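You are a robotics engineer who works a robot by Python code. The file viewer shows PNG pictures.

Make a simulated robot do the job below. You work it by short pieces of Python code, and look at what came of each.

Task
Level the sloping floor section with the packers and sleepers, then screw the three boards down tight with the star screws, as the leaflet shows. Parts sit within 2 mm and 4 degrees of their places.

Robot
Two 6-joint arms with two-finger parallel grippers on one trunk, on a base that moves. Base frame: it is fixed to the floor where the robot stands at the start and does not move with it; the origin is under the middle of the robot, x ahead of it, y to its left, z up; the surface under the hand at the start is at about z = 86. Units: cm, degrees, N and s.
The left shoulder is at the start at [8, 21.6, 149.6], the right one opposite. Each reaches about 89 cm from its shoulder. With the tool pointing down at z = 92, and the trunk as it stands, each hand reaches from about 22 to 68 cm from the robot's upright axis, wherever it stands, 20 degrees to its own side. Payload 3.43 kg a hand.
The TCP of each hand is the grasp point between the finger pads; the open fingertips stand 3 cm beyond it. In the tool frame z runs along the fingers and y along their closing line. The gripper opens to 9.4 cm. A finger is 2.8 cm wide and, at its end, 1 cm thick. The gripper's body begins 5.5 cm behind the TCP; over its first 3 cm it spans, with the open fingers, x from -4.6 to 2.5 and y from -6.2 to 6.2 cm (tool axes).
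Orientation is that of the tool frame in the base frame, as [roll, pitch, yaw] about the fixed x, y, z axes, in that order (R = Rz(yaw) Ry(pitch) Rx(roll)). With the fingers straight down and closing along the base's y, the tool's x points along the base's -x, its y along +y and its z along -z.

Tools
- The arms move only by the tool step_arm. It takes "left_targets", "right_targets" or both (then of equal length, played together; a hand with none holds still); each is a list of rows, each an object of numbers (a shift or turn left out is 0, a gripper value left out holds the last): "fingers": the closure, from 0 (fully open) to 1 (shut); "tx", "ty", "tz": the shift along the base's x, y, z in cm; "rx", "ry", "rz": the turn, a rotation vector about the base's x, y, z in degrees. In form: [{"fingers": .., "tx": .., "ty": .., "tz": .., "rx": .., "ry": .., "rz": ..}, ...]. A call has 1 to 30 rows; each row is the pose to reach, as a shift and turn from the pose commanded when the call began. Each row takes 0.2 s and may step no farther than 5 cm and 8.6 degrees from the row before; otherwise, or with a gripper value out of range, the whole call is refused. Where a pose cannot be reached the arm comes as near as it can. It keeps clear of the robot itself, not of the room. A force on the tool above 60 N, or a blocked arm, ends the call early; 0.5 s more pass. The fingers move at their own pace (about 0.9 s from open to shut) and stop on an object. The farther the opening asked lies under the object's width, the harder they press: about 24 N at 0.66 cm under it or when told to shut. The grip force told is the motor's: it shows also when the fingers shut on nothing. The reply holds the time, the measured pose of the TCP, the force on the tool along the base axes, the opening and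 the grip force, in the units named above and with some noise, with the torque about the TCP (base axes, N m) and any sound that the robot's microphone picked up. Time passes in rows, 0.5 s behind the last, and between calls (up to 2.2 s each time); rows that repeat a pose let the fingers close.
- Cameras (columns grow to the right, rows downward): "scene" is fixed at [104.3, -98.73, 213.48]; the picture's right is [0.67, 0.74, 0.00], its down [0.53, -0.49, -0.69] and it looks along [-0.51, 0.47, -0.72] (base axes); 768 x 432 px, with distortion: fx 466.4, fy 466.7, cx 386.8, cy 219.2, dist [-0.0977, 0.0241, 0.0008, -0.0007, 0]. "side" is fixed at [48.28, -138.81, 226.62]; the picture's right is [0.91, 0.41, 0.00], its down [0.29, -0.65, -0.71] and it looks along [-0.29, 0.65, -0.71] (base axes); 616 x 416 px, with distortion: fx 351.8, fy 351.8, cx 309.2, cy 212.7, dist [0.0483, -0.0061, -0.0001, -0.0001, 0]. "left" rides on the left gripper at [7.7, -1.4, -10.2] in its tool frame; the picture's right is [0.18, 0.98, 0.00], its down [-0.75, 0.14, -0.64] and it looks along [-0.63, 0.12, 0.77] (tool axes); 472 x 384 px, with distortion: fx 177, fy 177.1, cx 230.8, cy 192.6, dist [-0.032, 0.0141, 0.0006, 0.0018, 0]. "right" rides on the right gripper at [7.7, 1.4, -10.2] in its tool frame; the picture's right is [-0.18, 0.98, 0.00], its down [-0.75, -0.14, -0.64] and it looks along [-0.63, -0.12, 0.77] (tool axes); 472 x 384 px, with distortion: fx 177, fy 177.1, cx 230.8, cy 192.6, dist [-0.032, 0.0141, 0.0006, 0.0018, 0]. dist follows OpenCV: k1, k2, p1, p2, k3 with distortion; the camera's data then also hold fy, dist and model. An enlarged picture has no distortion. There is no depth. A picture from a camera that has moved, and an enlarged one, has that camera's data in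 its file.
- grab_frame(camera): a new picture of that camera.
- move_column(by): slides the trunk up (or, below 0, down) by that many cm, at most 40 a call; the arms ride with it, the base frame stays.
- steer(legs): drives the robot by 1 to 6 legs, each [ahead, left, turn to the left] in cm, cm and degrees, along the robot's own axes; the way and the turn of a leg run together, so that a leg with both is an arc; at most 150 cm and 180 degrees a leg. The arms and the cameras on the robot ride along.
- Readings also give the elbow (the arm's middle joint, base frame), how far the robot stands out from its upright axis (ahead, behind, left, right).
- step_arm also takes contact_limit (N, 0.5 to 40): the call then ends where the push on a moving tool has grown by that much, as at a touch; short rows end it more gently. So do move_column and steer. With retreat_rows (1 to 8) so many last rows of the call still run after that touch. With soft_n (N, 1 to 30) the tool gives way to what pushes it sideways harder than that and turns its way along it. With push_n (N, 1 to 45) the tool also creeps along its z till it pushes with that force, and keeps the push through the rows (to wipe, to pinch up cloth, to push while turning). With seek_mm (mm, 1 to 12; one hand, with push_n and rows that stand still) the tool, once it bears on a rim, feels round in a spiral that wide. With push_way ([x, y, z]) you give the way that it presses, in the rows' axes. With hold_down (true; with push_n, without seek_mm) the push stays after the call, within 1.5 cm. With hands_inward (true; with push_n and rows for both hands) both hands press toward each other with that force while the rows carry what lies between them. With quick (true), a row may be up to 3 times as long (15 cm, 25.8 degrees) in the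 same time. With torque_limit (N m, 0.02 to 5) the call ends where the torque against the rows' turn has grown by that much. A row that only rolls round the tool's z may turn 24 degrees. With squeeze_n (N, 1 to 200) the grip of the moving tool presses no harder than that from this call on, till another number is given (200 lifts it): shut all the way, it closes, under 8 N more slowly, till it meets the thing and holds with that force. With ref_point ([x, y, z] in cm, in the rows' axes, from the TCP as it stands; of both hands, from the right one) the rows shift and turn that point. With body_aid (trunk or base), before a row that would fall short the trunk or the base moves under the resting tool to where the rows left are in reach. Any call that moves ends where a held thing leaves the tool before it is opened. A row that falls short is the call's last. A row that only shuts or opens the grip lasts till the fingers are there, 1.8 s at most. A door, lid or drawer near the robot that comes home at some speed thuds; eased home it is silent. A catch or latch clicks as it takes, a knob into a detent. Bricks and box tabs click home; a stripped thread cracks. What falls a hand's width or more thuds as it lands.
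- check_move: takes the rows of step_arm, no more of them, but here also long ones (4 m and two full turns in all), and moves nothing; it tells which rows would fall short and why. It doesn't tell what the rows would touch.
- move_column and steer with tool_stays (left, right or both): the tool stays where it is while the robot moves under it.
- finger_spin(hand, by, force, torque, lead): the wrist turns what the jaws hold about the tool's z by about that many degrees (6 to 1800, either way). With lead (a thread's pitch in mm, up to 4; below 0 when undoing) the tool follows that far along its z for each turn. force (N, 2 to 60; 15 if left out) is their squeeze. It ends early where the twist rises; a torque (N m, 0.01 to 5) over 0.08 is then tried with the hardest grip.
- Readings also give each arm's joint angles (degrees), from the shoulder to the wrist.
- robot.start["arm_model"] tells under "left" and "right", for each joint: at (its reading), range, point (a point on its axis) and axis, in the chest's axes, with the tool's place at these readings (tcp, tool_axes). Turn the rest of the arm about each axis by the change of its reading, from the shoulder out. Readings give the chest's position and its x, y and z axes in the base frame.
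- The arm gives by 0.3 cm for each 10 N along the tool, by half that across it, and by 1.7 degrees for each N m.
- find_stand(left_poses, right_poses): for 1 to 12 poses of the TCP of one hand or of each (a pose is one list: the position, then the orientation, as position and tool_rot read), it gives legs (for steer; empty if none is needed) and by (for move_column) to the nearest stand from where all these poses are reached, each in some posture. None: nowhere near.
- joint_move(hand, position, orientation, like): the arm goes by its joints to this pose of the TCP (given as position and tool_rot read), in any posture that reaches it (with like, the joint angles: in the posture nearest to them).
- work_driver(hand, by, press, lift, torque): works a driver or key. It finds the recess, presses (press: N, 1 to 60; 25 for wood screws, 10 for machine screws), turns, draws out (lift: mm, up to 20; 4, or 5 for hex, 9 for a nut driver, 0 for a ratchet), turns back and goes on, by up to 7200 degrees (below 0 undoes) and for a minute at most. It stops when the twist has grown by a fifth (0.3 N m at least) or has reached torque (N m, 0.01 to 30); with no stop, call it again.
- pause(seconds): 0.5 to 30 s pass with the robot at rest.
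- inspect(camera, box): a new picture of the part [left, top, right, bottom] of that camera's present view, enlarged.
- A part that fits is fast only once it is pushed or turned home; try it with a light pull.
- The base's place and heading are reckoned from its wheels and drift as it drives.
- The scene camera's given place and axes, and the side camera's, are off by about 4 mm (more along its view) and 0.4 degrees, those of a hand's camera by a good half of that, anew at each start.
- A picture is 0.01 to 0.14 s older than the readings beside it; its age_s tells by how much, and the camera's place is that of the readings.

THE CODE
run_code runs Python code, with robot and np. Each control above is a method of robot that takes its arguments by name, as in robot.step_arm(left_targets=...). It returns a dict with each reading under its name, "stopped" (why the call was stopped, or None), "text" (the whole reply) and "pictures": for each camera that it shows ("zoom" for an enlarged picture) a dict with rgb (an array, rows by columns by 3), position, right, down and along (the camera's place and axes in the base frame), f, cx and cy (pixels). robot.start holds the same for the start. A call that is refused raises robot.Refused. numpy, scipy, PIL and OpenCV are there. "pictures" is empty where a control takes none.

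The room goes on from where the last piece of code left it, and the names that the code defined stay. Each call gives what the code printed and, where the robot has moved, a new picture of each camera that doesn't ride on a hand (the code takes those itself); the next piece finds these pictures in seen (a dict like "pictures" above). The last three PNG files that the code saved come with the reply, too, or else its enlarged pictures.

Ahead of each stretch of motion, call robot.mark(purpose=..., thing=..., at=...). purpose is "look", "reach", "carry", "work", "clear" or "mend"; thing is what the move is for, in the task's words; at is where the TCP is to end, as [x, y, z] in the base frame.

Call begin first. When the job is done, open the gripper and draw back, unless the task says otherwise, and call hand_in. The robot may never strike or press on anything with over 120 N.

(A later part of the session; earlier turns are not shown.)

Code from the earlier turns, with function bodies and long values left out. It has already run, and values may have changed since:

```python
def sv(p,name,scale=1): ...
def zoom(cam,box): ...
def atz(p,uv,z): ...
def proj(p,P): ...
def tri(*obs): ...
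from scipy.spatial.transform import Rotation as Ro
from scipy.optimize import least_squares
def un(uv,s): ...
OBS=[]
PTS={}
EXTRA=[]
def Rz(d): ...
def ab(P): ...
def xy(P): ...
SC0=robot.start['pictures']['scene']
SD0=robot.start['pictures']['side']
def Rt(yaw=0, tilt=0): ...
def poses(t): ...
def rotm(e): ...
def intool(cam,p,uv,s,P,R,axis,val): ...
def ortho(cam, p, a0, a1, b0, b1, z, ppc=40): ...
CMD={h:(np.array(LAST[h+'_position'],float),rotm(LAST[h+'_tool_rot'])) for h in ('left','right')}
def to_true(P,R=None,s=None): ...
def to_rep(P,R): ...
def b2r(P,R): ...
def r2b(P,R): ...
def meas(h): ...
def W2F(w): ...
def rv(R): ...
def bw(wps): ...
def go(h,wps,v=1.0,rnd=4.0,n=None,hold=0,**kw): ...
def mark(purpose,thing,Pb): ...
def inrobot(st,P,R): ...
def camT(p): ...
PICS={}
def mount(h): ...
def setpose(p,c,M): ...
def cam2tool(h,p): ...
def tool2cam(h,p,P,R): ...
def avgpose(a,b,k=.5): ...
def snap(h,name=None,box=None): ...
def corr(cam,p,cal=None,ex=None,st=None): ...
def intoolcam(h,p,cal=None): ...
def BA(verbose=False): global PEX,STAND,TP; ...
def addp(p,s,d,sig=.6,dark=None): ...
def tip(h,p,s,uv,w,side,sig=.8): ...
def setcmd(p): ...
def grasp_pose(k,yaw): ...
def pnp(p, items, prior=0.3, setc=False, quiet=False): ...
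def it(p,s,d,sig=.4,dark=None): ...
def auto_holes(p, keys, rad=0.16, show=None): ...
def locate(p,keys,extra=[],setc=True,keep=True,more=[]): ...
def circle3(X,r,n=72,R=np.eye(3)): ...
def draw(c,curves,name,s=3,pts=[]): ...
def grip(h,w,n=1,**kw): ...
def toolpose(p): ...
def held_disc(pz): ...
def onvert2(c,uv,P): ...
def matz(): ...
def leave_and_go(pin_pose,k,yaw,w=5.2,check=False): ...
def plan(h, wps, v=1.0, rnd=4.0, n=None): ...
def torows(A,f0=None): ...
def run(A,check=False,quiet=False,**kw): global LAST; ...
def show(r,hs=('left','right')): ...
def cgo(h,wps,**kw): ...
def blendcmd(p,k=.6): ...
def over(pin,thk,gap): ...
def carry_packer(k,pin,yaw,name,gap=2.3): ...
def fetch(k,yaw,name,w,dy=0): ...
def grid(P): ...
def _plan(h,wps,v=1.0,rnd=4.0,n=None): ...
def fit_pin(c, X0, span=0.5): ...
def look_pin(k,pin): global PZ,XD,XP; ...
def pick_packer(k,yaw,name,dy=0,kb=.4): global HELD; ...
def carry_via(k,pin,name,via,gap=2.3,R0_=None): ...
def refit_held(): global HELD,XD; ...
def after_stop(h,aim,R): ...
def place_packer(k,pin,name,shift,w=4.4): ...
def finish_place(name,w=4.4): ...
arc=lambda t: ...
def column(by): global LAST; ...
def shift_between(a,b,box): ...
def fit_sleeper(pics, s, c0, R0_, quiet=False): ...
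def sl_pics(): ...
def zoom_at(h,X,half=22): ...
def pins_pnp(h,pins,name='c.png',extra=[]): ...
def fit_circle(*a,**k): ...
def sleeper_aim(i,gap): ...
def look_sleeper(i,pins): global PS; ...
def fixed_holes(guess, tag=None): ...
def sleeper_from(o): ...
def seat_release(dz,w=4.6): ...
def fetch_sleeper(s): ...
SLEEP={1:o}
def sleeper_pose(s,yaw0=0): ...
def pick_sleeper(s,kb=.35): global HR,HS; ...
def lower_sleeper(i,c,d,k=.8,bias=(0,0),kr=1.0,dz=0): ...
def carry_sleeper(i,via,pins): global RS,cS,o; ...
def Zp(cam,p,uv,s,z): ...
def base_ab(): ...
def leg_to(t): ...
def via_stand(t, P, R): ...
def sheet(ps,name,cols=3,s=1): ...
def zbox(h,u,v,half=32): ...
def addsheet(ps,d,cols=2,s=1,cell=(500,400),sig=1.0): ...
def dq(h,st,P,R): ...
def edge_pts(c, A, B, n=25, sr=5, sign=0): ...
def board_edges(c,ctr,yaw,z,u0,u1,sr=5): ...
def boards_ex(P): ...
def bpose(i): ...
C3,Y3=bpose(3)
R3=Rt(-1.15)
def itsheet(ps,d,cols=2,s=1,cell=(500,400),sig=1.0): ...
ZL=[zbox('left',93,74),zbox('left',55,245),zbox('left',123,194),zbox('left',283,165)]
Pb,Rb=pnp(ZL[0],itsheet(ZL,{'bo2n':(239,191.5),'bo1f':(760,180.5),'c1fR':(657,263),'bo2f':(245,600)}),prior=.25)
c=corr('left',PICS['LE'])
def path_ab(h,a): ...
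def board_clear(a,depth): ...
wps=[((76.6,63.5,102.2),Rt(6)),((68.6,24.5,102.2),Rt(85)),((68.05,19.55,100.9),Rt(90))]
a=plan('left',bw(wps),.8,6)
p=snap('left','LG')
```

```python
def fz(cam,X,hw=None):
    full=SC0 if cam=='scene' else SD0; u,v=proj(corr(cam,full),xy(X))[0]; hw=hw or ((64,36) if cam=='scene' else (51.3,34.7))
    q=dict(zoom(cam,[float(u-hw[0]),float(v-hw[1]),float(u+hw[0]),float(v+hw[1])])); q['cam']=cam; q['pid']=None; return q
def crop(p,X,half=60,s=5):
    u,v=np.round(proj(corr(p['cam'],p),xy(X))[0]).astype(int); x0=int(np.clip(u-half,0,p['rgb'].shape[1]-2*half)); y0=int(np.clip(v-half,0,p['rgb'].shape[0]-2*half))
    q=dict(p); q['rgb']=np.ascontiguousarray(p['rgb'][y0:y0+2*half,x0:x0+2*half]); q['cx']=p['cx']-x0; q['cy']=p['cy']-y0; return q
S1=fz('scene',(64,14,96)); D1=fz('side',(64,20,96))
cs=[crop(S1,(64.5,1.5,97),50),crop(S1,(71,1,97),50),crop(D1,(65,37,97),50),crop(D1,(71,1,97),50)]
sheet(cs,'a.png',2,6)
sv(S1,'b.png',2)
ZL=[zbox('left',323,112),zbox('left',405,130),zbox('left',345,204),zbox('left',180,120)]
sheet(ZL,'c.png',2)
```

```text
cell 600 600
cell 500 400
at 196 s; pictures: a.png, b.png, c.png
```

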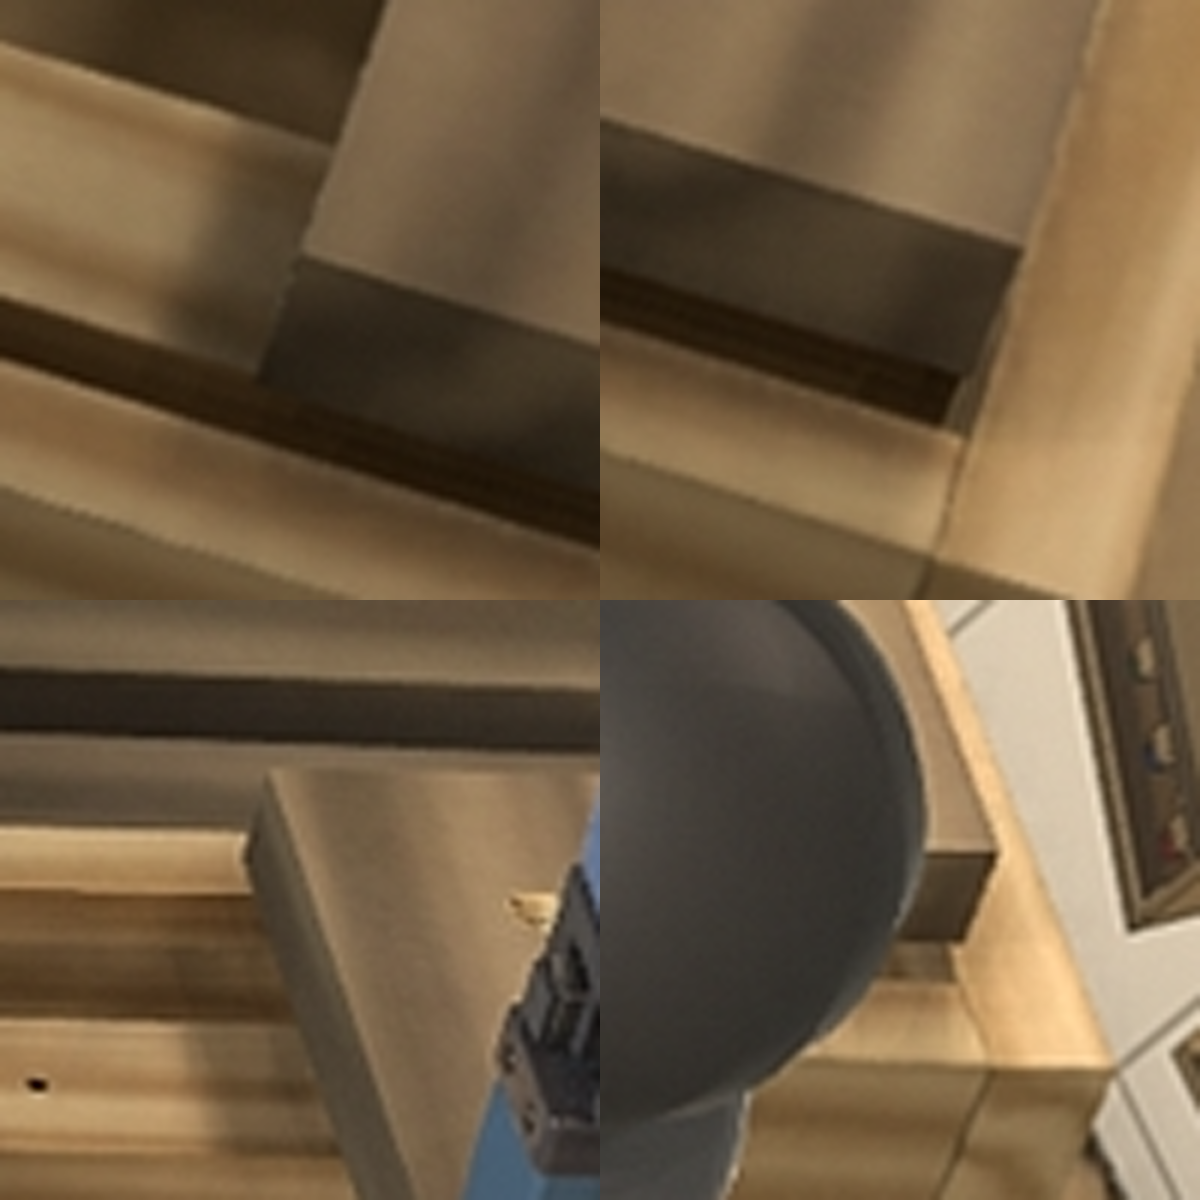

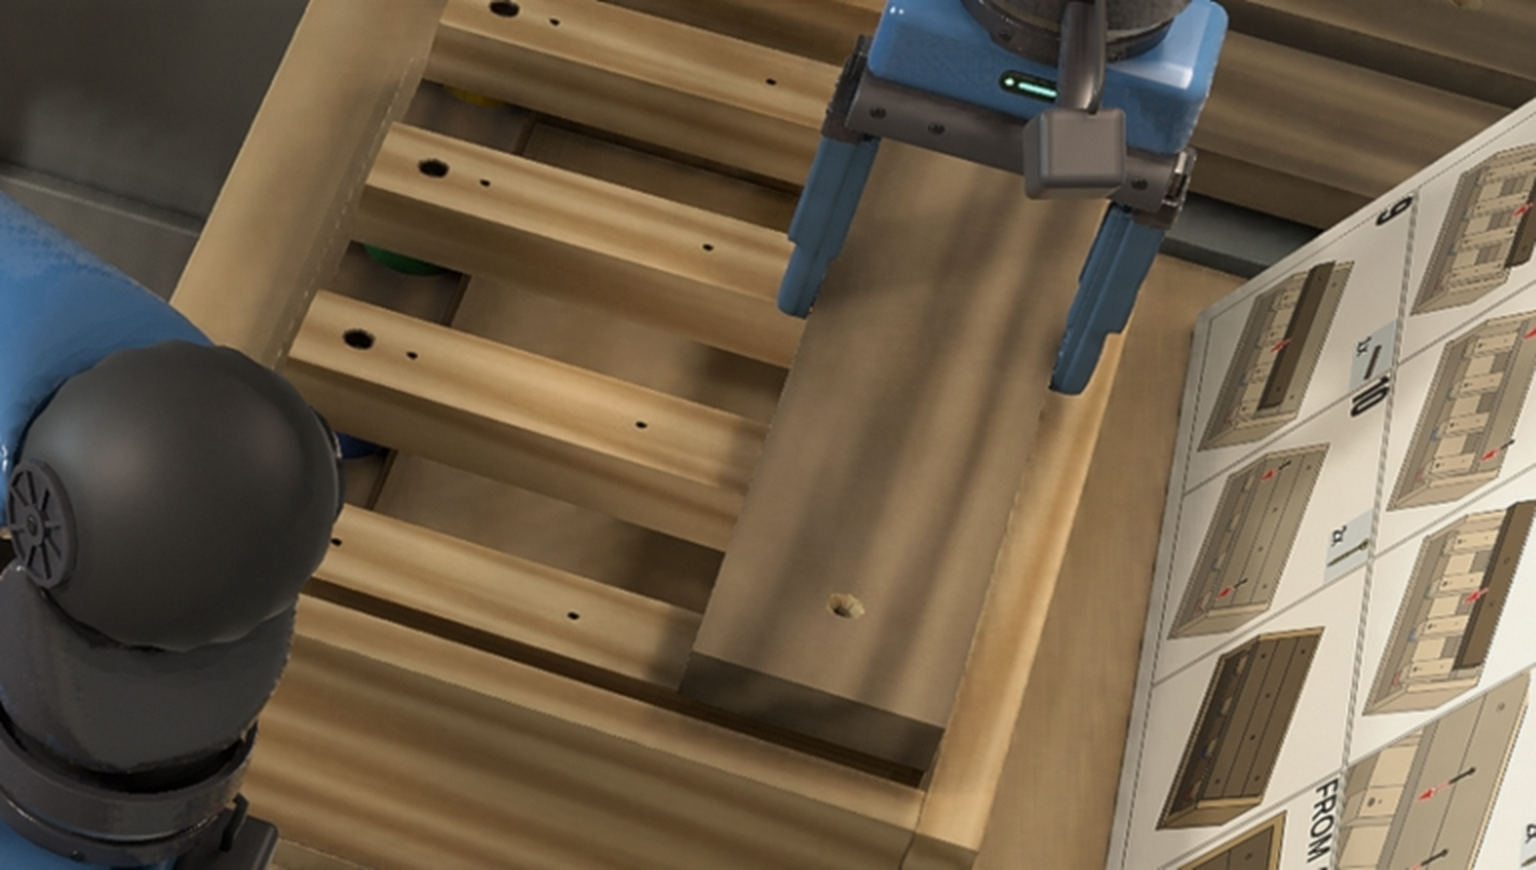

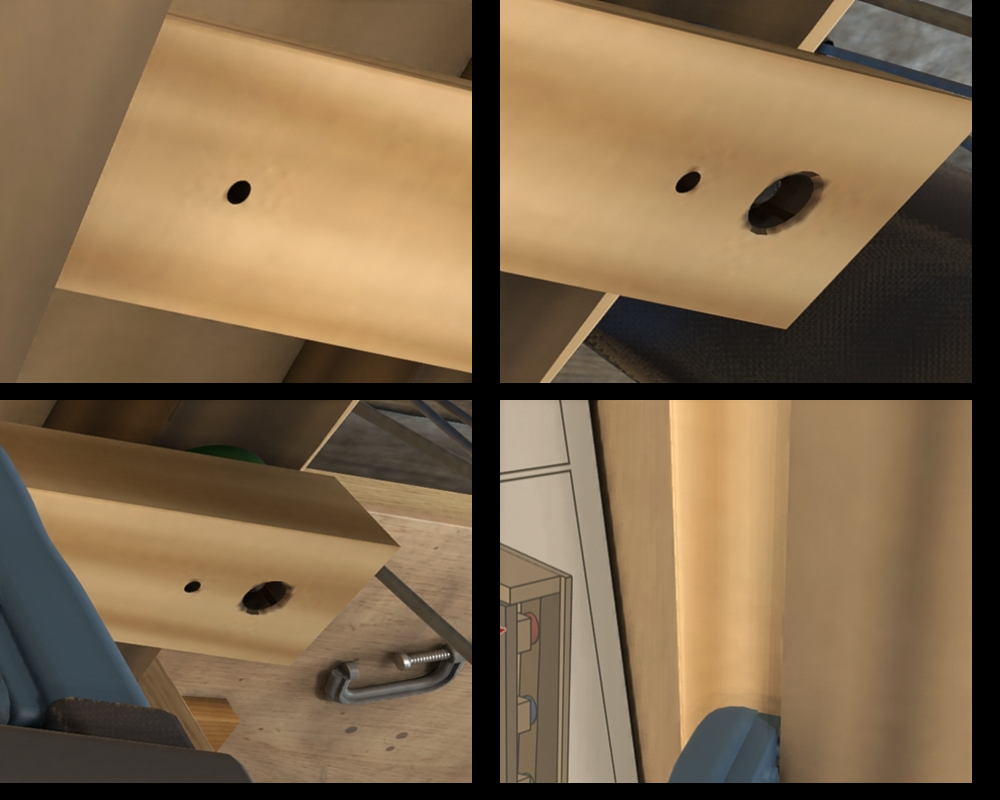

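```python
def pick(ps,uv,cols=2,s=6,cell=(600,600)):
    j=int(uv[1]//cell[1])*cols+int(uv[0]//cell[0]); return ps[j],un((uv[0]%cell[0],uv[1]%cell[1]),s)
def triq(*obs):
    X,e=tri(*[(corr(p['cam'],p),uv) for p,uv in obs]); return ab(X),e
print(SLEEP)
for i in (1,2,3,4):
    h=np.array(SLEEP[i]) if not isinstance(SLEEP[i],dict) else None
print('board BR top',triq(pick(cs,(1022,249)),pick(cs,(997,852))))
print('board BR bottom',triq(pick(cs,(975,377)),pick(cs,(962,940))))
print('frame inner BR',triq(pick(cs,(964,437)),pick(cs,(960,984))))
print('frame seam outer',triq(pick(cs,(936,558)),pick(cs,(992,1069))))
```

```text
{1: {'Z1': array([51.12, 34.44, 94.8 ]), 'Z2': array([52.92, 34.47, 94.8 ]), 'Z3': array([60.52, 34.54, 94.79]), 'Z4': array([68.1 , 34.6 , 94.75]), 'Z5': array([69.9 , 34.54, 94.76])}, 2: {'Z1': array([51.1 , 24.49, 94.78]), 'Z2': array([52.9 , 24.55, 94.77]), 'Z3': array([60.5 , 24.6 , 94.75]), 'Z4': array([68.07, 24.57, 94.77]), 'Z5': array([69.88, 24.59, 94.73])}, 3: {'Z1': array([51.11, 14.59, 94.75]), 'Z2': array([52.92, 14.59, 94.76]), 'Z3': array([60.51, 14.54, 94.78]), 'Z4': array([68.09, 14.51, 94.78]), 'Z5': array([69.88, 14.52, 94.78])}, 4: {'Z1': array([51.22,  4.57, 94.8 ]), 'Z2': array([53.01,  4.55, 94.79]), 'Z4': array([68.2 ,  4.59, 94.76]), 'Z5': array([69.99,  4.6 , 94.75])}}
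board BR top (array([71.79,  0.47, 98.59]), [0.01, 0.01])
board BR bottom (array([71.86,  0.6 , 96.68]), [0.01, 0.01])
frame inner BR (array([71.98,  0.39, 96.01]), [0.02, 0.02])
frame seam outer (array([72.07, -1.33, 95.87]), [0.04, 0.04])
at 196 s; pictures: none, as the robot has not moved
```

```python
HN=[]
for i in (1,2,3,4):
    for j in (2,3):
        k='H%d%d'%(i,j); HN.append(k); PTS[k]=xy(SLEEP[i].get('Z%d'%j,np.array([60.6,4.57,94.78])))
for q in (S1,D1):
    f=auto_holes(q,HN); print(q['cam'],[(i[4],np.round(i[2]-proj(corr(q['cam'],q),i[1])[0],1).tolist()) for i in f])
    for i in f: OBS.append((q['cam'],q,i[4],i[2],.35,None))
addsheet(ZL,{'H33':(238.5,192),'H32':(688,181.5),'H22':(192.5,586.5)},sig=.7)
def sl_ex(P):
    ks=[k for k in HN if k in P]; return [(P[k][2]-94.78)/.03 for k in ks]
EXTRA.append(sl_ex)
BA(HN)
print(toolpose(ZL[0]))
for p_,uv in (pick(cs,(964,437)),pick(cs,(960,984)),pick(cs,(936,558)),pick(cs,(992,1069)),pick(cs,(1112,1070))): print(p_['cam'],ab(atz(corr(p_['cam'],p_),uv,95.87)))
def fit_board(obs,x0,prior=None,ps=(.15,.15,.15,.4,.3,.3)):
    # pose: top centre a,b,z, yaw, roll (about the long axis), pitch; long axis = b
    def M(x): return Rz(x[3])@Ro.from_euler('yx',x[4:6],degrees=True).as_matrix()
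    def res(x):
        o=[(proj(corr(p['cam'],p),xy(x[:3]+M(x)@np.array(L,float)))[0]-uv)/.4 for (p,uv),L in obs]
        return np.concatenate(o+[(x-x0)/np.array(ps)])
    s=least_squares(res,np.array(x0,float),loss='soft_l1',f_scale=2); sd=np.sqrt(np.diag(np.linalg.inv(s.jac.T@s.jac)))
    print('board',s.x,'sd',sd,'res',np.round(s.fun[:-6],1)); return s.x,M(s.x)
obs=[(pick(cs,(1022,249)),(3.75,-19,0)),(pick(cs,(997,852)),(3.75,-19,0)),(pick(cs,(962,940)),(3.75,-19,-1.8)),(pick(cs,(303,252)),(-3.75,-19,0)),(pick(cs,(258,382)),(-3.75,-19,-1.8)),(pick(cs,(271,770)),(-3.75,19,0)),(pick(cs,(243,856)),(-3.75,19,-1.8)),((S1,un((846,606),2)),(0,-15,0))]
Pb,Rb=toolpose(ZL[0])
x,M=fit_board(obs,np.r_[Pb[0],Pb[1]+.03,Pb[2]-3+.55,0,0,0])
```

```text
scene [('H22', [-0.3, 0.2]), ('H23', [-0.1, 0.2]), ('H32', [-0.1, -0.1]), ('H33', [-0.0, -0.2]), ('H42', [-0.3, -0.3]), ('H43', [0.4, -0.3])]
side [('H22', [-0.2, 0.2]), ('H23', [-0.0, 0.2])]
scene [-0.29 -0.13 -0.24 -0.06 -0.02  0.2 ] +- [0.17 0.15 0.22 0.05 0.06 0.07]
side [ 0.08  0.29 -0.42  0.26 -0.05  0.41] +- [0.2  0.18 0.23 0.04 0.06 0.07]
left [-0.06  0.12 -0.2   0.14  0.06  0.05] +- [0.03 0.05 0.05 0.1  0.09 0.07]
right [-0.12 -0.01  0.03  0.14 -0.13 -0.05] +- [0.02 0.04 0.04 0.06 0.06 0.05]
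stand 1 [ 0.42 -0.8  -0.84] [0.09 0.08 0.08]
stand 2 [ 0.3  -0.26 -0.37] [0.11 0.09 0.09]
TP [ 2.46  3.93  2.16 -6.38  1.36  3.    0.09]
cost 134 427 {'R44.1': array([-0.03, -0.07,  0.03,  0.01,  0.01, -0.02]), 'R6.2': array([-0.01,  0.08, -0.06, -0.  ,  0.04,  0.06]), 'R7.9': array([ 0.11,  0.03,  0.15,  0.01, -0.09, -0.05]), 'R98.4': array([ 0.04, -0.02,  0.01, -0.02,  0.05, -0.03])}
H22 [52.88 24.55 94.78] [0.1  0.1  0.02]
H23 [60.48 24.57 94.78] [0.1  0.1  0.03]
H32 [52.9  14.61 94.77] [0.1  0.09 0.02]
H33 [60.48 14.58 94.79] [0.1  0.09 0.03]
(array([ 67.96,  19.4 , 101.12]), array([[ 0.  , -1.  ,  0.01],
       [-1.  , -0.  ,  0.  ],
       [-0.  , -0.01, -1.  ]]))
scene [71.98  0.6  95.87]
side [72.05  0.54 95.87]
scene [72.06 -1.25 95.87]
side [72.05 -1.37 95.87]
side [73.85 -1.3  95.87]
board [68.04 19.49 98.64  0.   -0.14  0.13] sd [0.02 0.05 0.04 0.06 0.21 0.06] res [ 0.6  0.4  0.3 -0.3  0.   0.   0.3  0.6 -0.1 -1.8 -0.5 -0.1  0.5  0.1 -1.3  0.4]
at 196 s; pictures: none, as the robot has not moved
```

```python
S2=fz('scene',(60,34,96)); D2=fz('side',(62,6,96))
def line_b(p,b,z,a0,a1,sr=3,sign=0):
    c=corr(p['cam'],p); E=edge_pts(c,xy((a0,b,z)),xy((a1,b,z)),sr=sr,sign=sign); Q=np.array([ab(atz(c,e,z)) for e in E])
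    m=np.median(Q[:,1]); return round(m,3),round(np.std(Q[:,1]),3),len(Q)
def line_a(p,a,z,b0,b1,sr=3,sign=0):
    c=corr(p['cam'],p); E=edge_pts(c,xy((a,b0,z)),xy((a,b1,z)),sr=sr,sign=sign); Q=np.array([ab(atz(c,e,z)) for e in E])
    m=np.median(Q[:,0]); return round(m,3),round(np.std(Q[:,0]),3),len(Q)
for nm,p,b,a0,a1 in [('R in',S1,.5,54,71),('R out',S1,-1.3,54,71),('L in',S2,38.65,50,62),('L out',S2,40.45,56,62),('L in',D1,38.65,50,63),('L out',D1,40.45,56,63),('R in',D2,.5,51,58),('R out',D2,-1.3,51,58)]:
    try: print(nm,p['cam'],line_b(p,b,95.87,a0,a1))
    except Exception as e: print(nm,e)
print('board R end top',line_b(S1,.49,98.6,65,71),'bottom',line_b(S1,.49,96.8,65,71))
print('board L end top',line_b(D1,38.49,98.68,65,69))
sv(S2,'a.png',2)
```

```text
R in scene (np.float64(0.591), np.float64(0.008), 25)
R out scene (np.float64(-1.241), np.float64(0.019), 25)
L in scene (np.float64(38.705), np.float64(0.02), 25)
L out scene (np.float64(40.595), np.float64(0.007), 25)
L in side (np.float64(38.757), np.float64(0.047), 25)
L out side (np.float64(40.638), np.float64(0.025), 25)
R in side (np.float64(0.565), np.float64(0.101), 24)
R out side (np.float64(-1.269), np.float64(0.046), 25)
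board R end top (np.float64(0.493), np.float64(0.019), 25) bottom (np.float64(0.396), np.float64(0.058), 25)
board L end top (np.float64(38.575), np.float64(0.014), 11)
at 196 s; pictures: a.png
```

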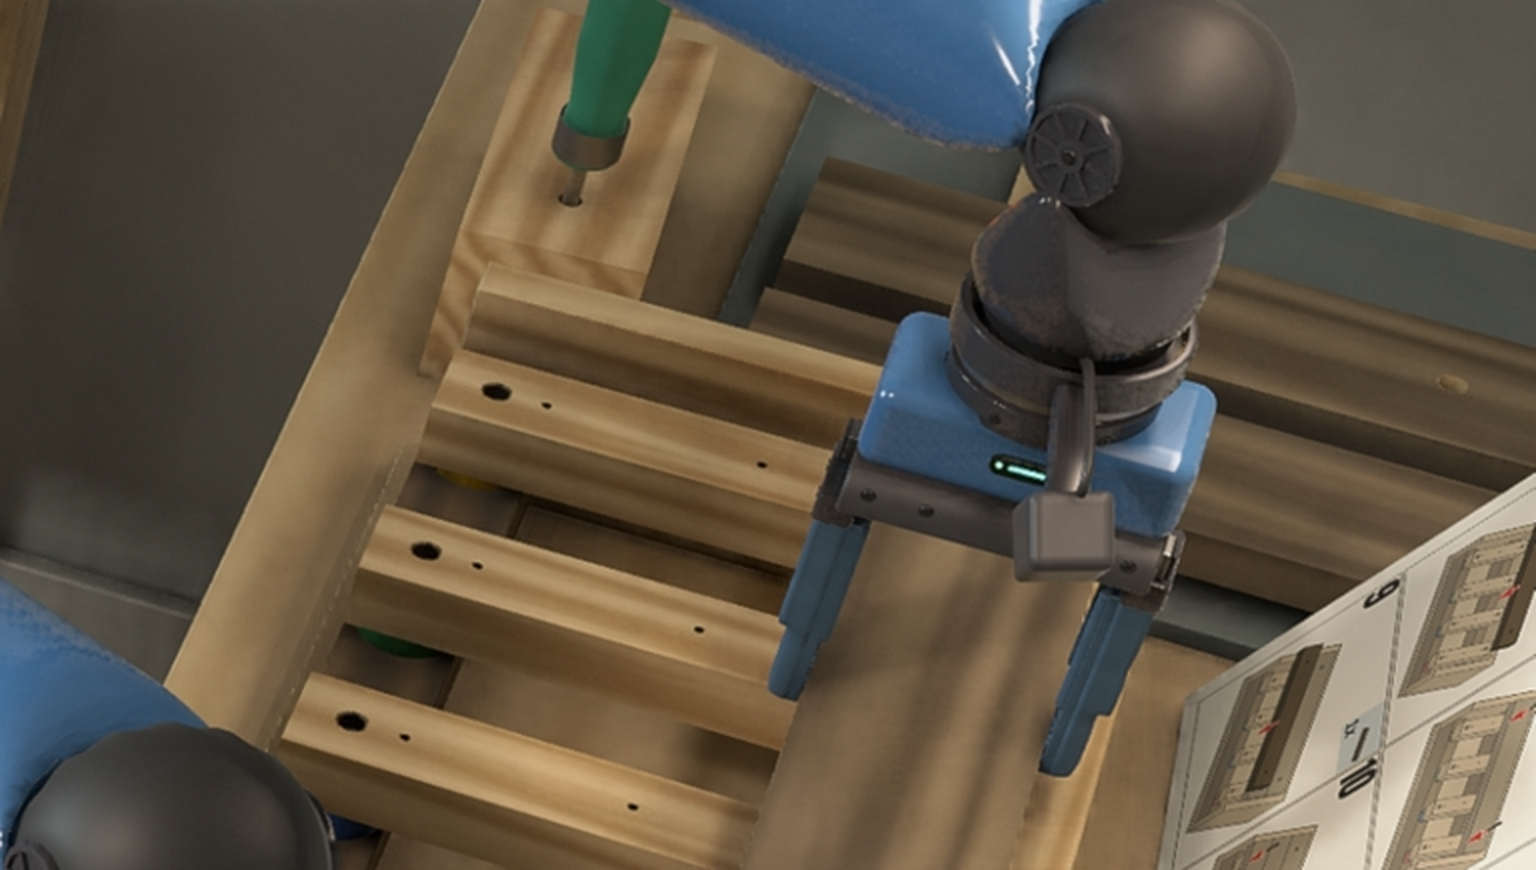

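```python
blendcmd(ZL[0],.65)
R90=Rt(90)
go('left',[((68.03,19.49,100.45),R90)],n=2)
def board_views(prev=None):
    S1=fz('scene',(64,14,96)); D1=fz('side',(64,20,96)); return S1,D1
S1,D1=board_views()
cs=[crop(S1,(64.5,1.5,97),50),crop(S1,(71,1,97),50),crop(D1,(65,37,97),50),crop(D1,(71,1,97),50)]
sheet(cs,'a.png',2,6)
ZL=[zoom_at('left',PTS[k],32) for k in ('H33','H32','H22')]
its=[]
for q,k in zip(ZL,('H33','H32','H22')): its+=auto_holes(q,[k])
print([i[4] for i in its]); pnp(ZL[0],[i[:4] for i in its],prior=.15)
print('R end',line_b(S1,.55,97.95,65,71),'L end',line_b(D1,38.55,98.0,65,69))
```

```text
seen-cmd [-0.12 -0.14  0.22] [ 0.14 -0.34  0.03]
t 197.6 stopped: None trunk 150.4 []
  left ab [ 68.03  19.61 100.44] err [-0.    0.12 -0.01] [-0.1   0.1  -0.02] F [-0.4  -0.49 -2.2 ] T [-0.04  0.04  0.01] w 7.52 23.8 q [-30.  35.   0.  58.   0. -93. 120.]
cell 600 600
['H33', 'H32', 'H22']
pnp ex [ 0.02  0.04  0.02  0.02 -0.06  0.01] sd [0.01 0.01 0.03 0.05 0.08 0.03] n 3 maxres 0.2 tool ab [ 68.04  19.56 100.47]
R end (np.float64(0.641), np.float64(0.008), 25) L end (np.float64(38.655), np.float64(0.134), 19)
at 198 s; pictures: scene, side, a.png
```

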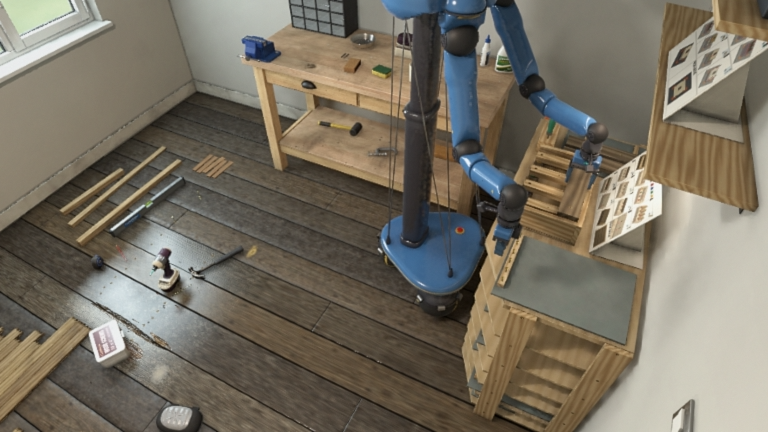

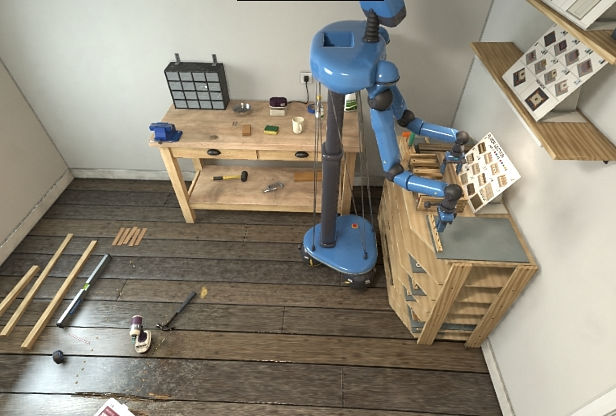

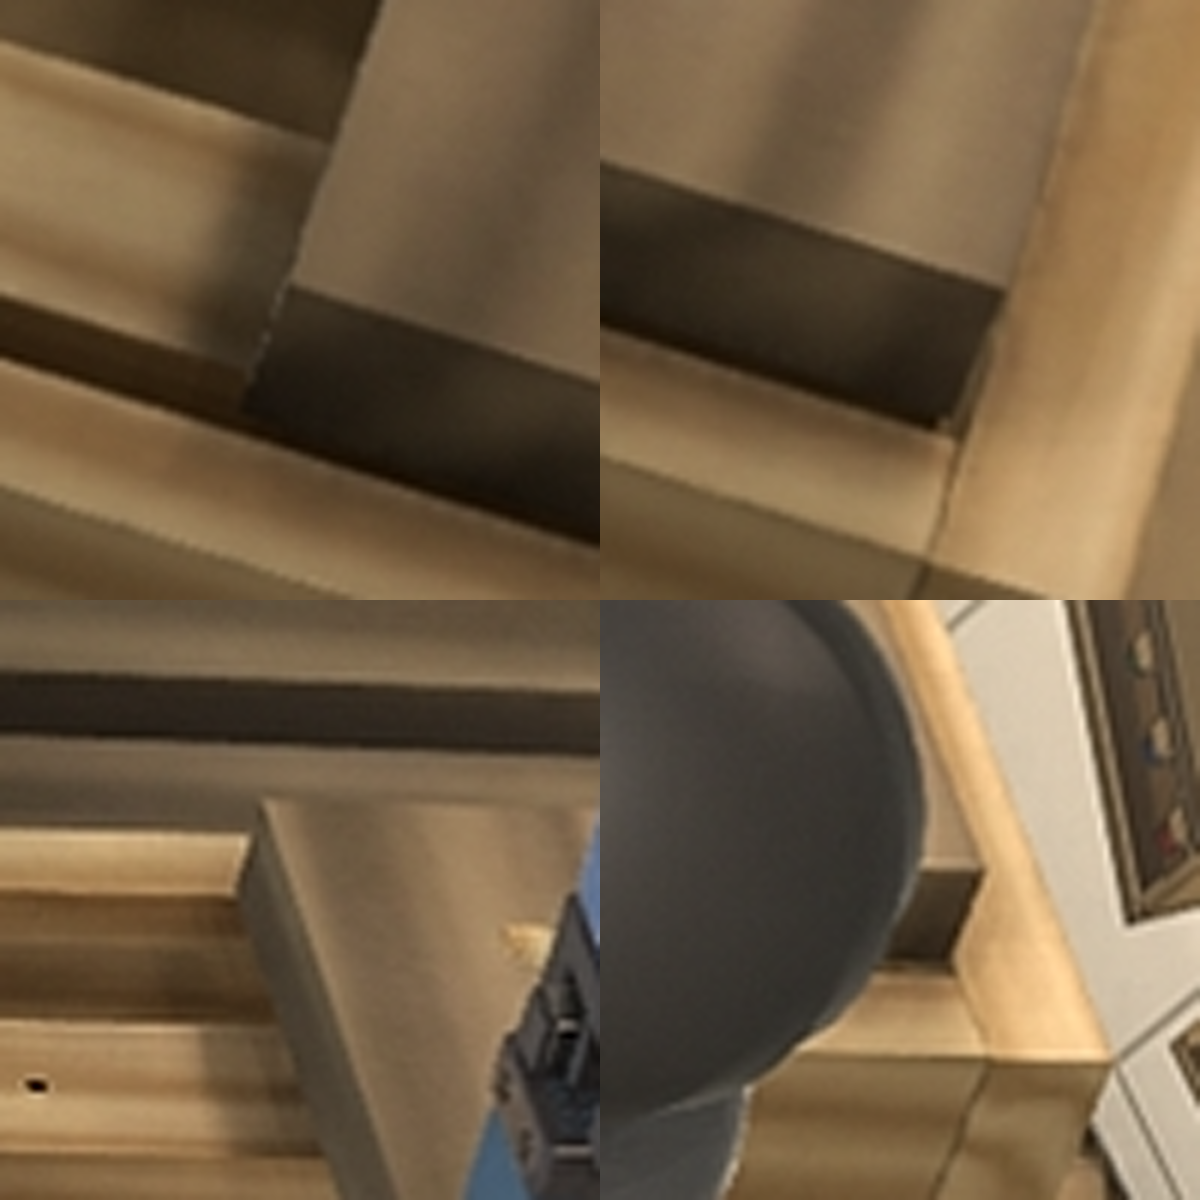

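```python
go('left',[((68.01,19.42,100.3),R90),((68.01,19.42,98.95),R90)],rnd=.1,n=5,contact_limit=5)
S1,D1=board_views()
cs=[crop(S1,(64.5,1.5,96.5),50),crop(S1,(71,1,96.5),50),crop(D1,(65,37,96.5),50),crop(D1,(71,1,96.5),50)]
sheet(cs,'a.png',2,6)
ZL=[zoom_at('left',PTS[k],32) for k in ('H33','H32','H22')]
its=[]
for q,k in zip(ZL,('H33','H32','H22')): its+=auto_holes(q,[k]) if q else []
print([i[4] for i in its]); pnp(ZL[0],[i[:4] for i in its],prior=.15)
print('R end',line_b(S1,.55,96.58,65,71),'L end',line_b(D1,38.55,96.58,65,69))
```

```text
t 199.0 stopped: stopped in row 4 (left hand): the force on the tool changed by as much as was asked; the commanded pose now lies on the row's line, as far along as the tool got trunk 150.4 ["stopped in row 4 (left hand): the force on the tool changed by as much as was asked; the commanded pose now lies on the row's line, as far along as the tool got"]
  left ab [68.01 19.5  99.64] err [0. 0. 0.] [0. 0. 0.] F [-1.64  1.04 -0.9 ] T [-0.1  -0.07 -0.03] w 7.52 24.2 q [-30.  35.   0.  56.   0. -92. 120.]
cell 600 600
['H33', 'H32', 'H22']
pnp ex [-0.05  0.04 -0.01  0.    0.    0.03] sd [0.01 0.01 0.03 0.05 0.08 0.02] n 3 maxres 0.0 tool ab [67.98 19.54 99.63]
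R end (np.float64(0.62), np.float64(0.084), 8) L end (np.float64(38.633), np.float64(0.029), 25)
at 199 s; pictures: scene, side, a.png
```

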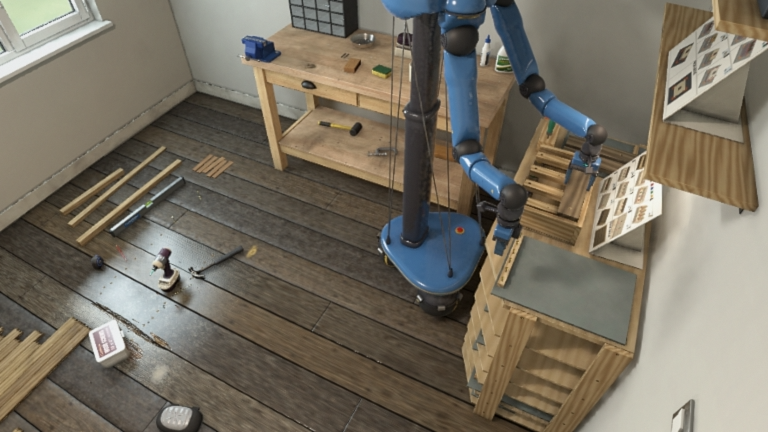

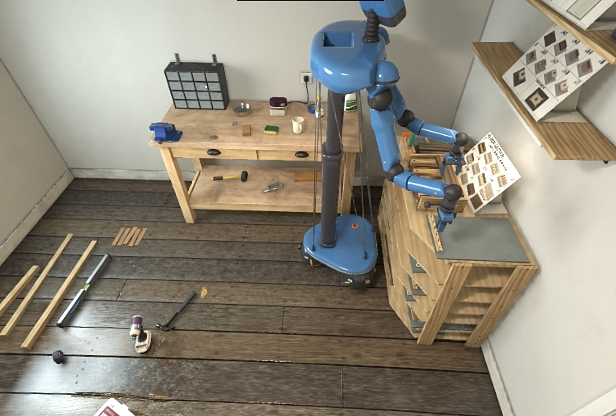

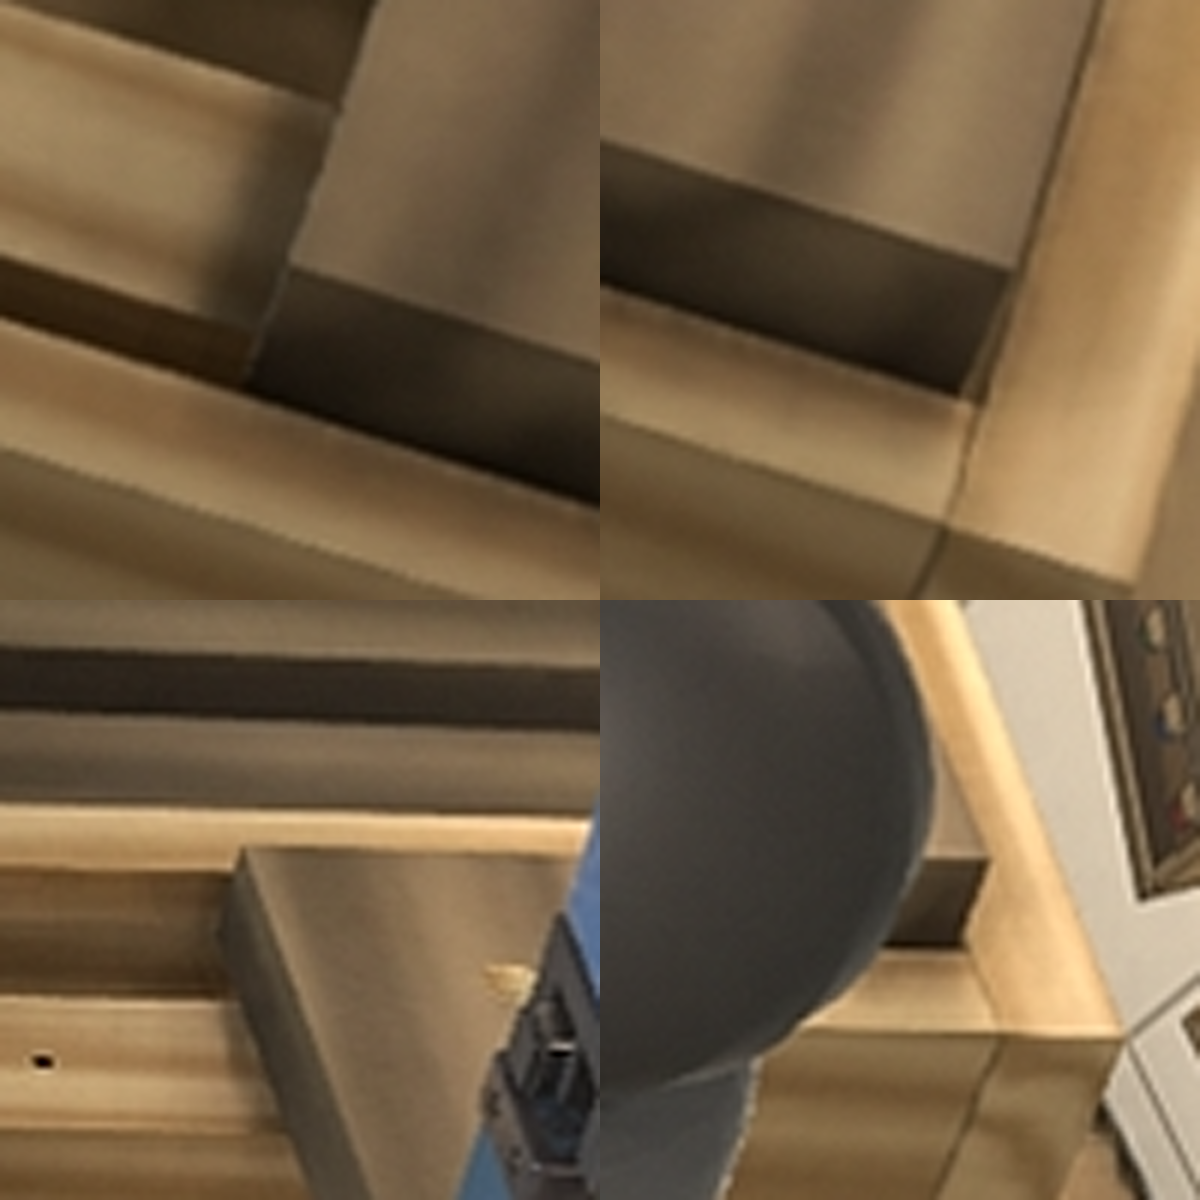

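```python
print('board BR top',triq(pick(cs,(1012,272)),pick(cs,(989,858))))
print('frame inner BR',triq(pick(cs,(976,402)),pick(cs,(972,953))))
obs=[(pick(cs,(1012,272)),(3.75,-19,0)),(pick(cs,(989,858)),(3.75,-19,0)),(pick(cs,(291,267)),(-3.75,-19,0)),(pick(cs,(243,848)),(-3.75,19,0)),(pick(cs,(216,933)),(-3.75,19,-1.8))]
Pb,Rb=toolpose(ZL[0])
x,M=fit_board(obs,np.r_[Pb[0]+.05,Pb[1]+.05,Pb[2]-2.48,0,0,-1.7],ps=(.15,.15,.08,.4,.3,1))
for L_ in [(3.75,-19,-1.8),(-3.75,-19,-1.8),(3.75,19,-1.8),(-3.75,19,-1.8),(-3.75,19,0)]: print(L_,x[:3]+M@np.array(L_))
S2=fz('scene',(66,2,96)); D2=fz('side',(66,37,96))
sheet([crop(S2,(68,1,96.5),60),crop(D2,(66,37,96.5),60)],'a.png',2,6)
p=snap('right'); sv(p,'b.png',2)
```

```text
board BR top (array([71.79,  0.6 , 97.73]), [0.04, 0.04])
frame inner BR (array([71.94,  0.32, 96.11]), [0.0, 0.0])
board [68.01 19.57 97.14  0.08  0.03 -1.74] sd [0.02 0.06 0.05 0.06 0.22 0.07] res [ 0.3 -0.8  0.   1.5 -0.1 -0.1 -0.5 -0.4  0.5  0.4]
(3.75, -19, -1.8) [71.79  0.53 95.92]
(-3.75, -19, -1.8) [64.29  0.52 95.92]
(3.75, 19, -1.8) [71.74 38.51 94.76]
(-3.75, 19, -1.8) [64.24 38.51 94.77]
(-3.75, 19, 0) [64.24 38.56 96.57]
cell 800 800
at 199 s; pictures: a.png, b.png
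```

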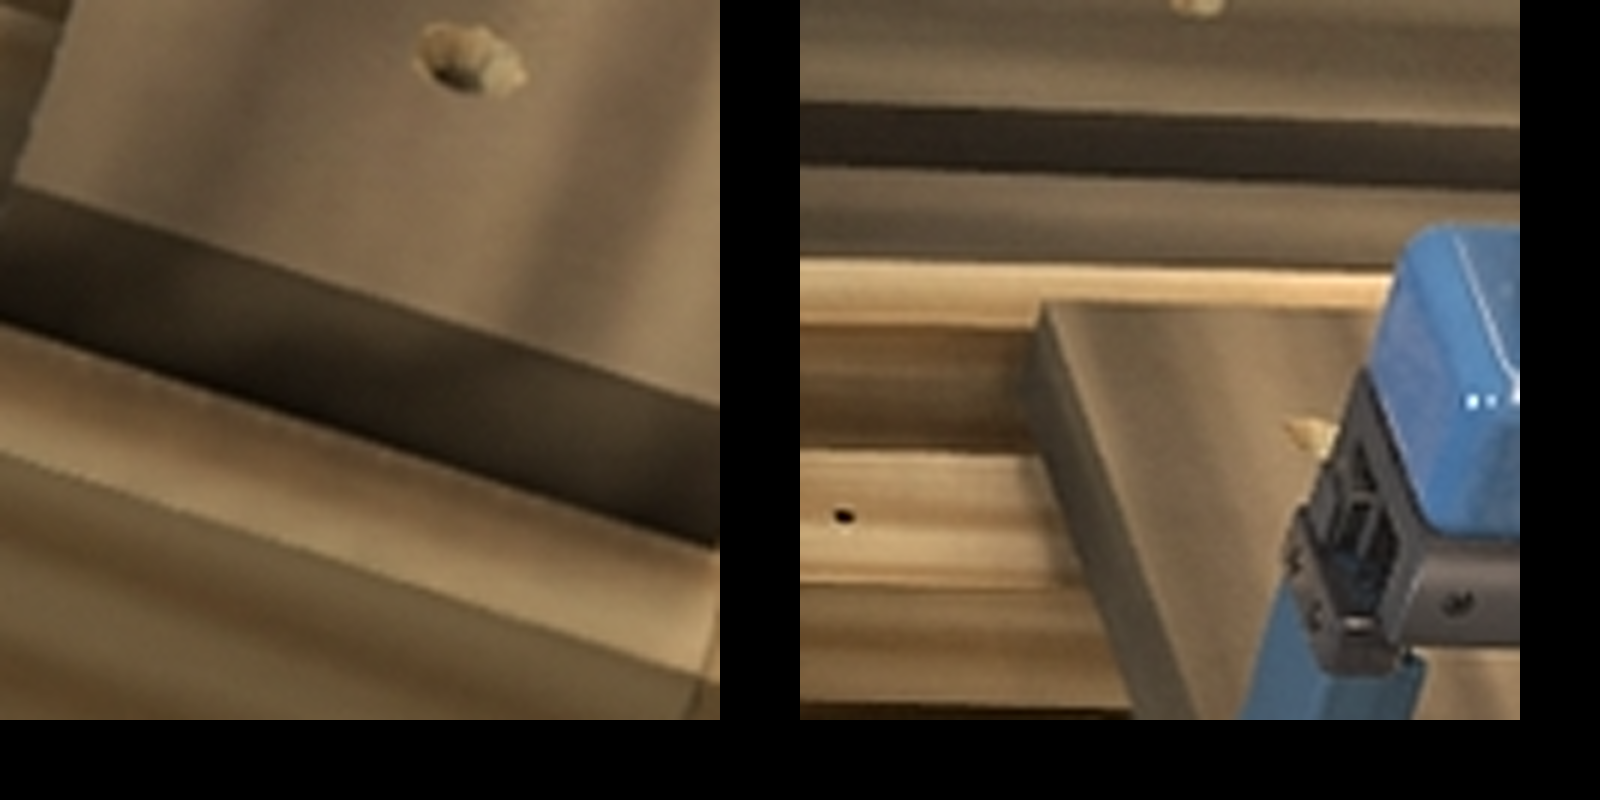

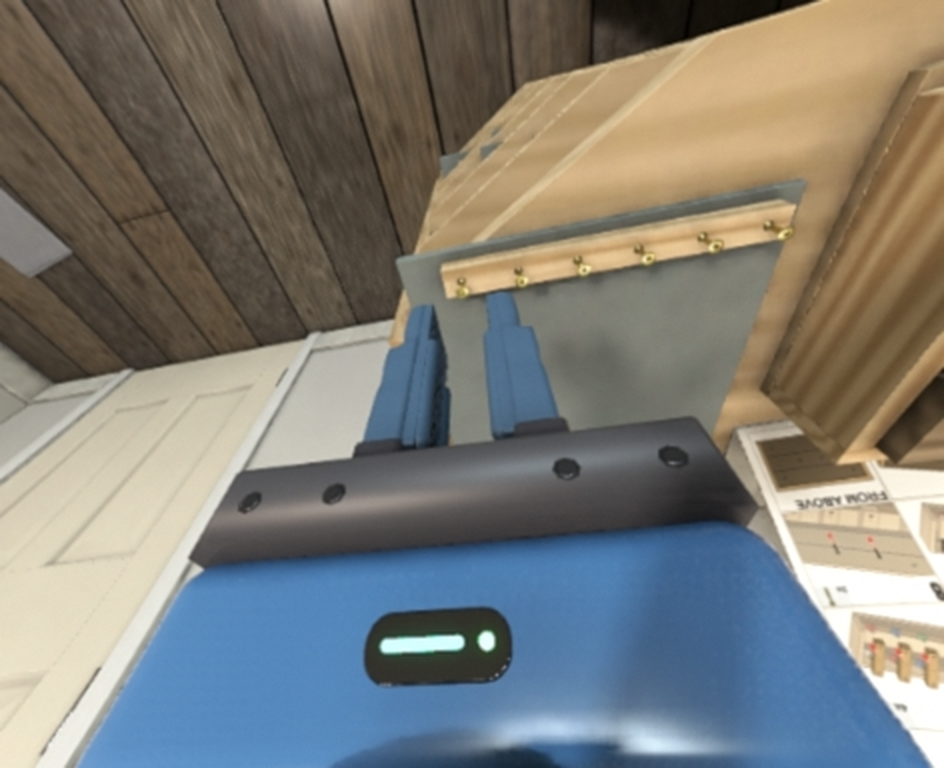

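```python
z=zbox('right',440,210); sv(z,'a.png',2.5)
```

```text
at 199 s; pictures: a.png
```

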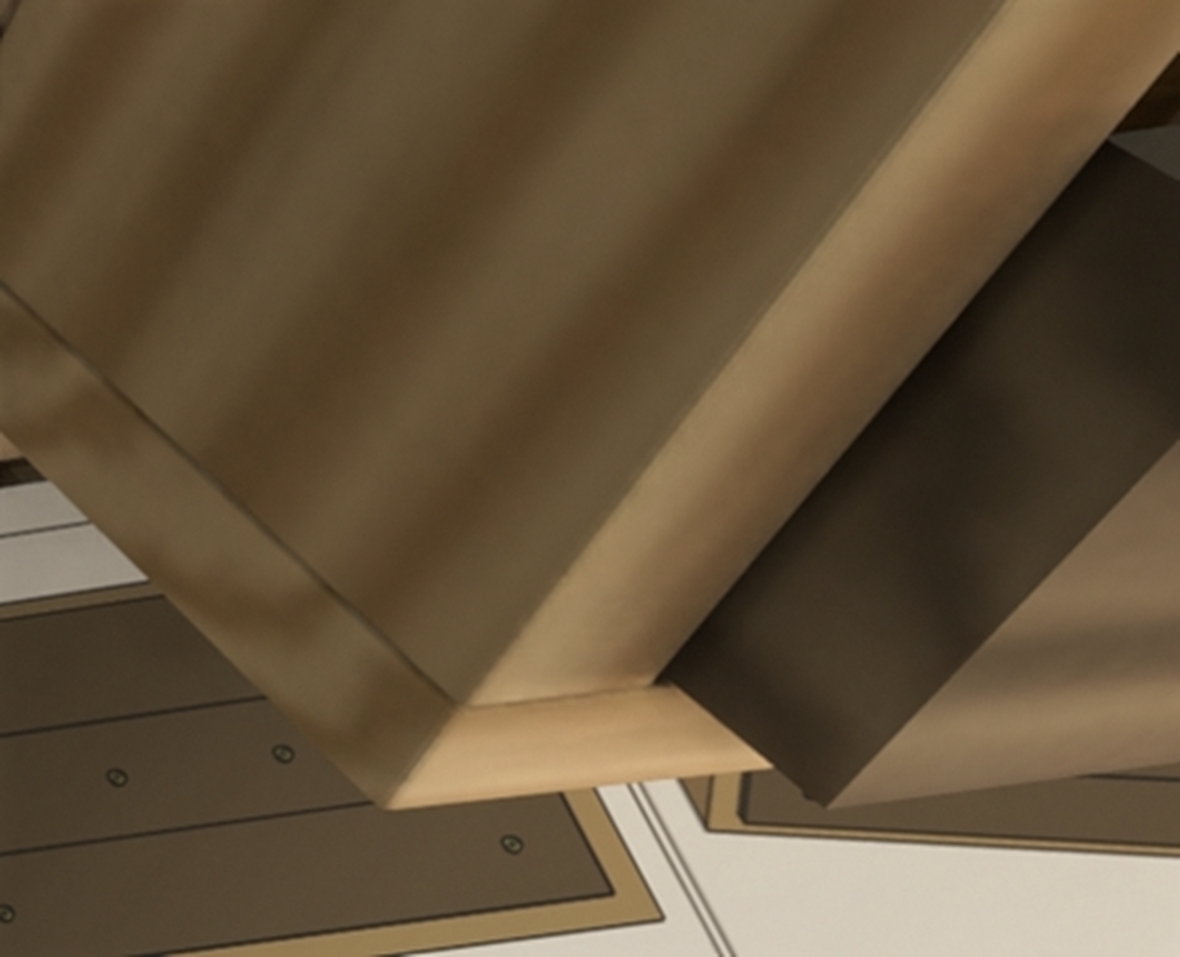

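```python
mark('mend','back board',(68.07,19.6,99.0))
CMD['left']=b2r((68.01,19.42,99.62),R90)
go('left',[((68.07,19.56,99.6),R90),((68.07,19.56,98.95),R90)],rnd=.05,n=6,contact_limit=6)
S1,D1=board_views()
cs=[crop(S1,(64.5,1.5,96.5),50),crop(S1,(71,1,96.5),50),crop(D1,(65,37,96.5),50),crop(D1,(71,1,96.5),50)]
sheet(cs,'a.png',2,6)
ZL=[zoom_at('left',PTS[k],32) for k in ('H33','H32','H22')]
its=[]
for q,k in zip(ZL,('H33','H32','H22')): its+=auto_holes(q,[k]) if q else []
print([i[4] for i in its]); pnp(ZL[0],[i[:4] for i in its],prior=.15)
print('R end',line_b(S1,.55,96.58,65,71),'L end',line_b(D1,38.55,96.58,65,69))
z=zbox('right',440,210); sv(z,'b.png',1.5)
```

```text
t 200.4 stopped: None trunk 150.52 []
  left ab [68.02 19.56 99.1 ] err [-0.05 -0.    0.15] [0.5  0.   0.08] F [ 0.49 -2.11  0.5 ] T [ 0.21 -0.04  0.02] w 7.52 23.8 q [-30.  35.   0.  55.  -0. -91. 120.]
cell 600 600
['H33', 'H32', 'H22']
pnp ex [-0.01  0.03  0.03  0.16  0.04 -0.04] sd [0.01 0.01 0.03 0.05 0.07 0.02] n 3 maxres 0.2 tool ab [68.01 19.6  99.09]
R end (np.float64(0.731), np.float64(0.005), 25) L end (np.float64(38.819), np.float64(0.022), 25)
at 200 s; pictures: scene, side, a.png, b.png
```

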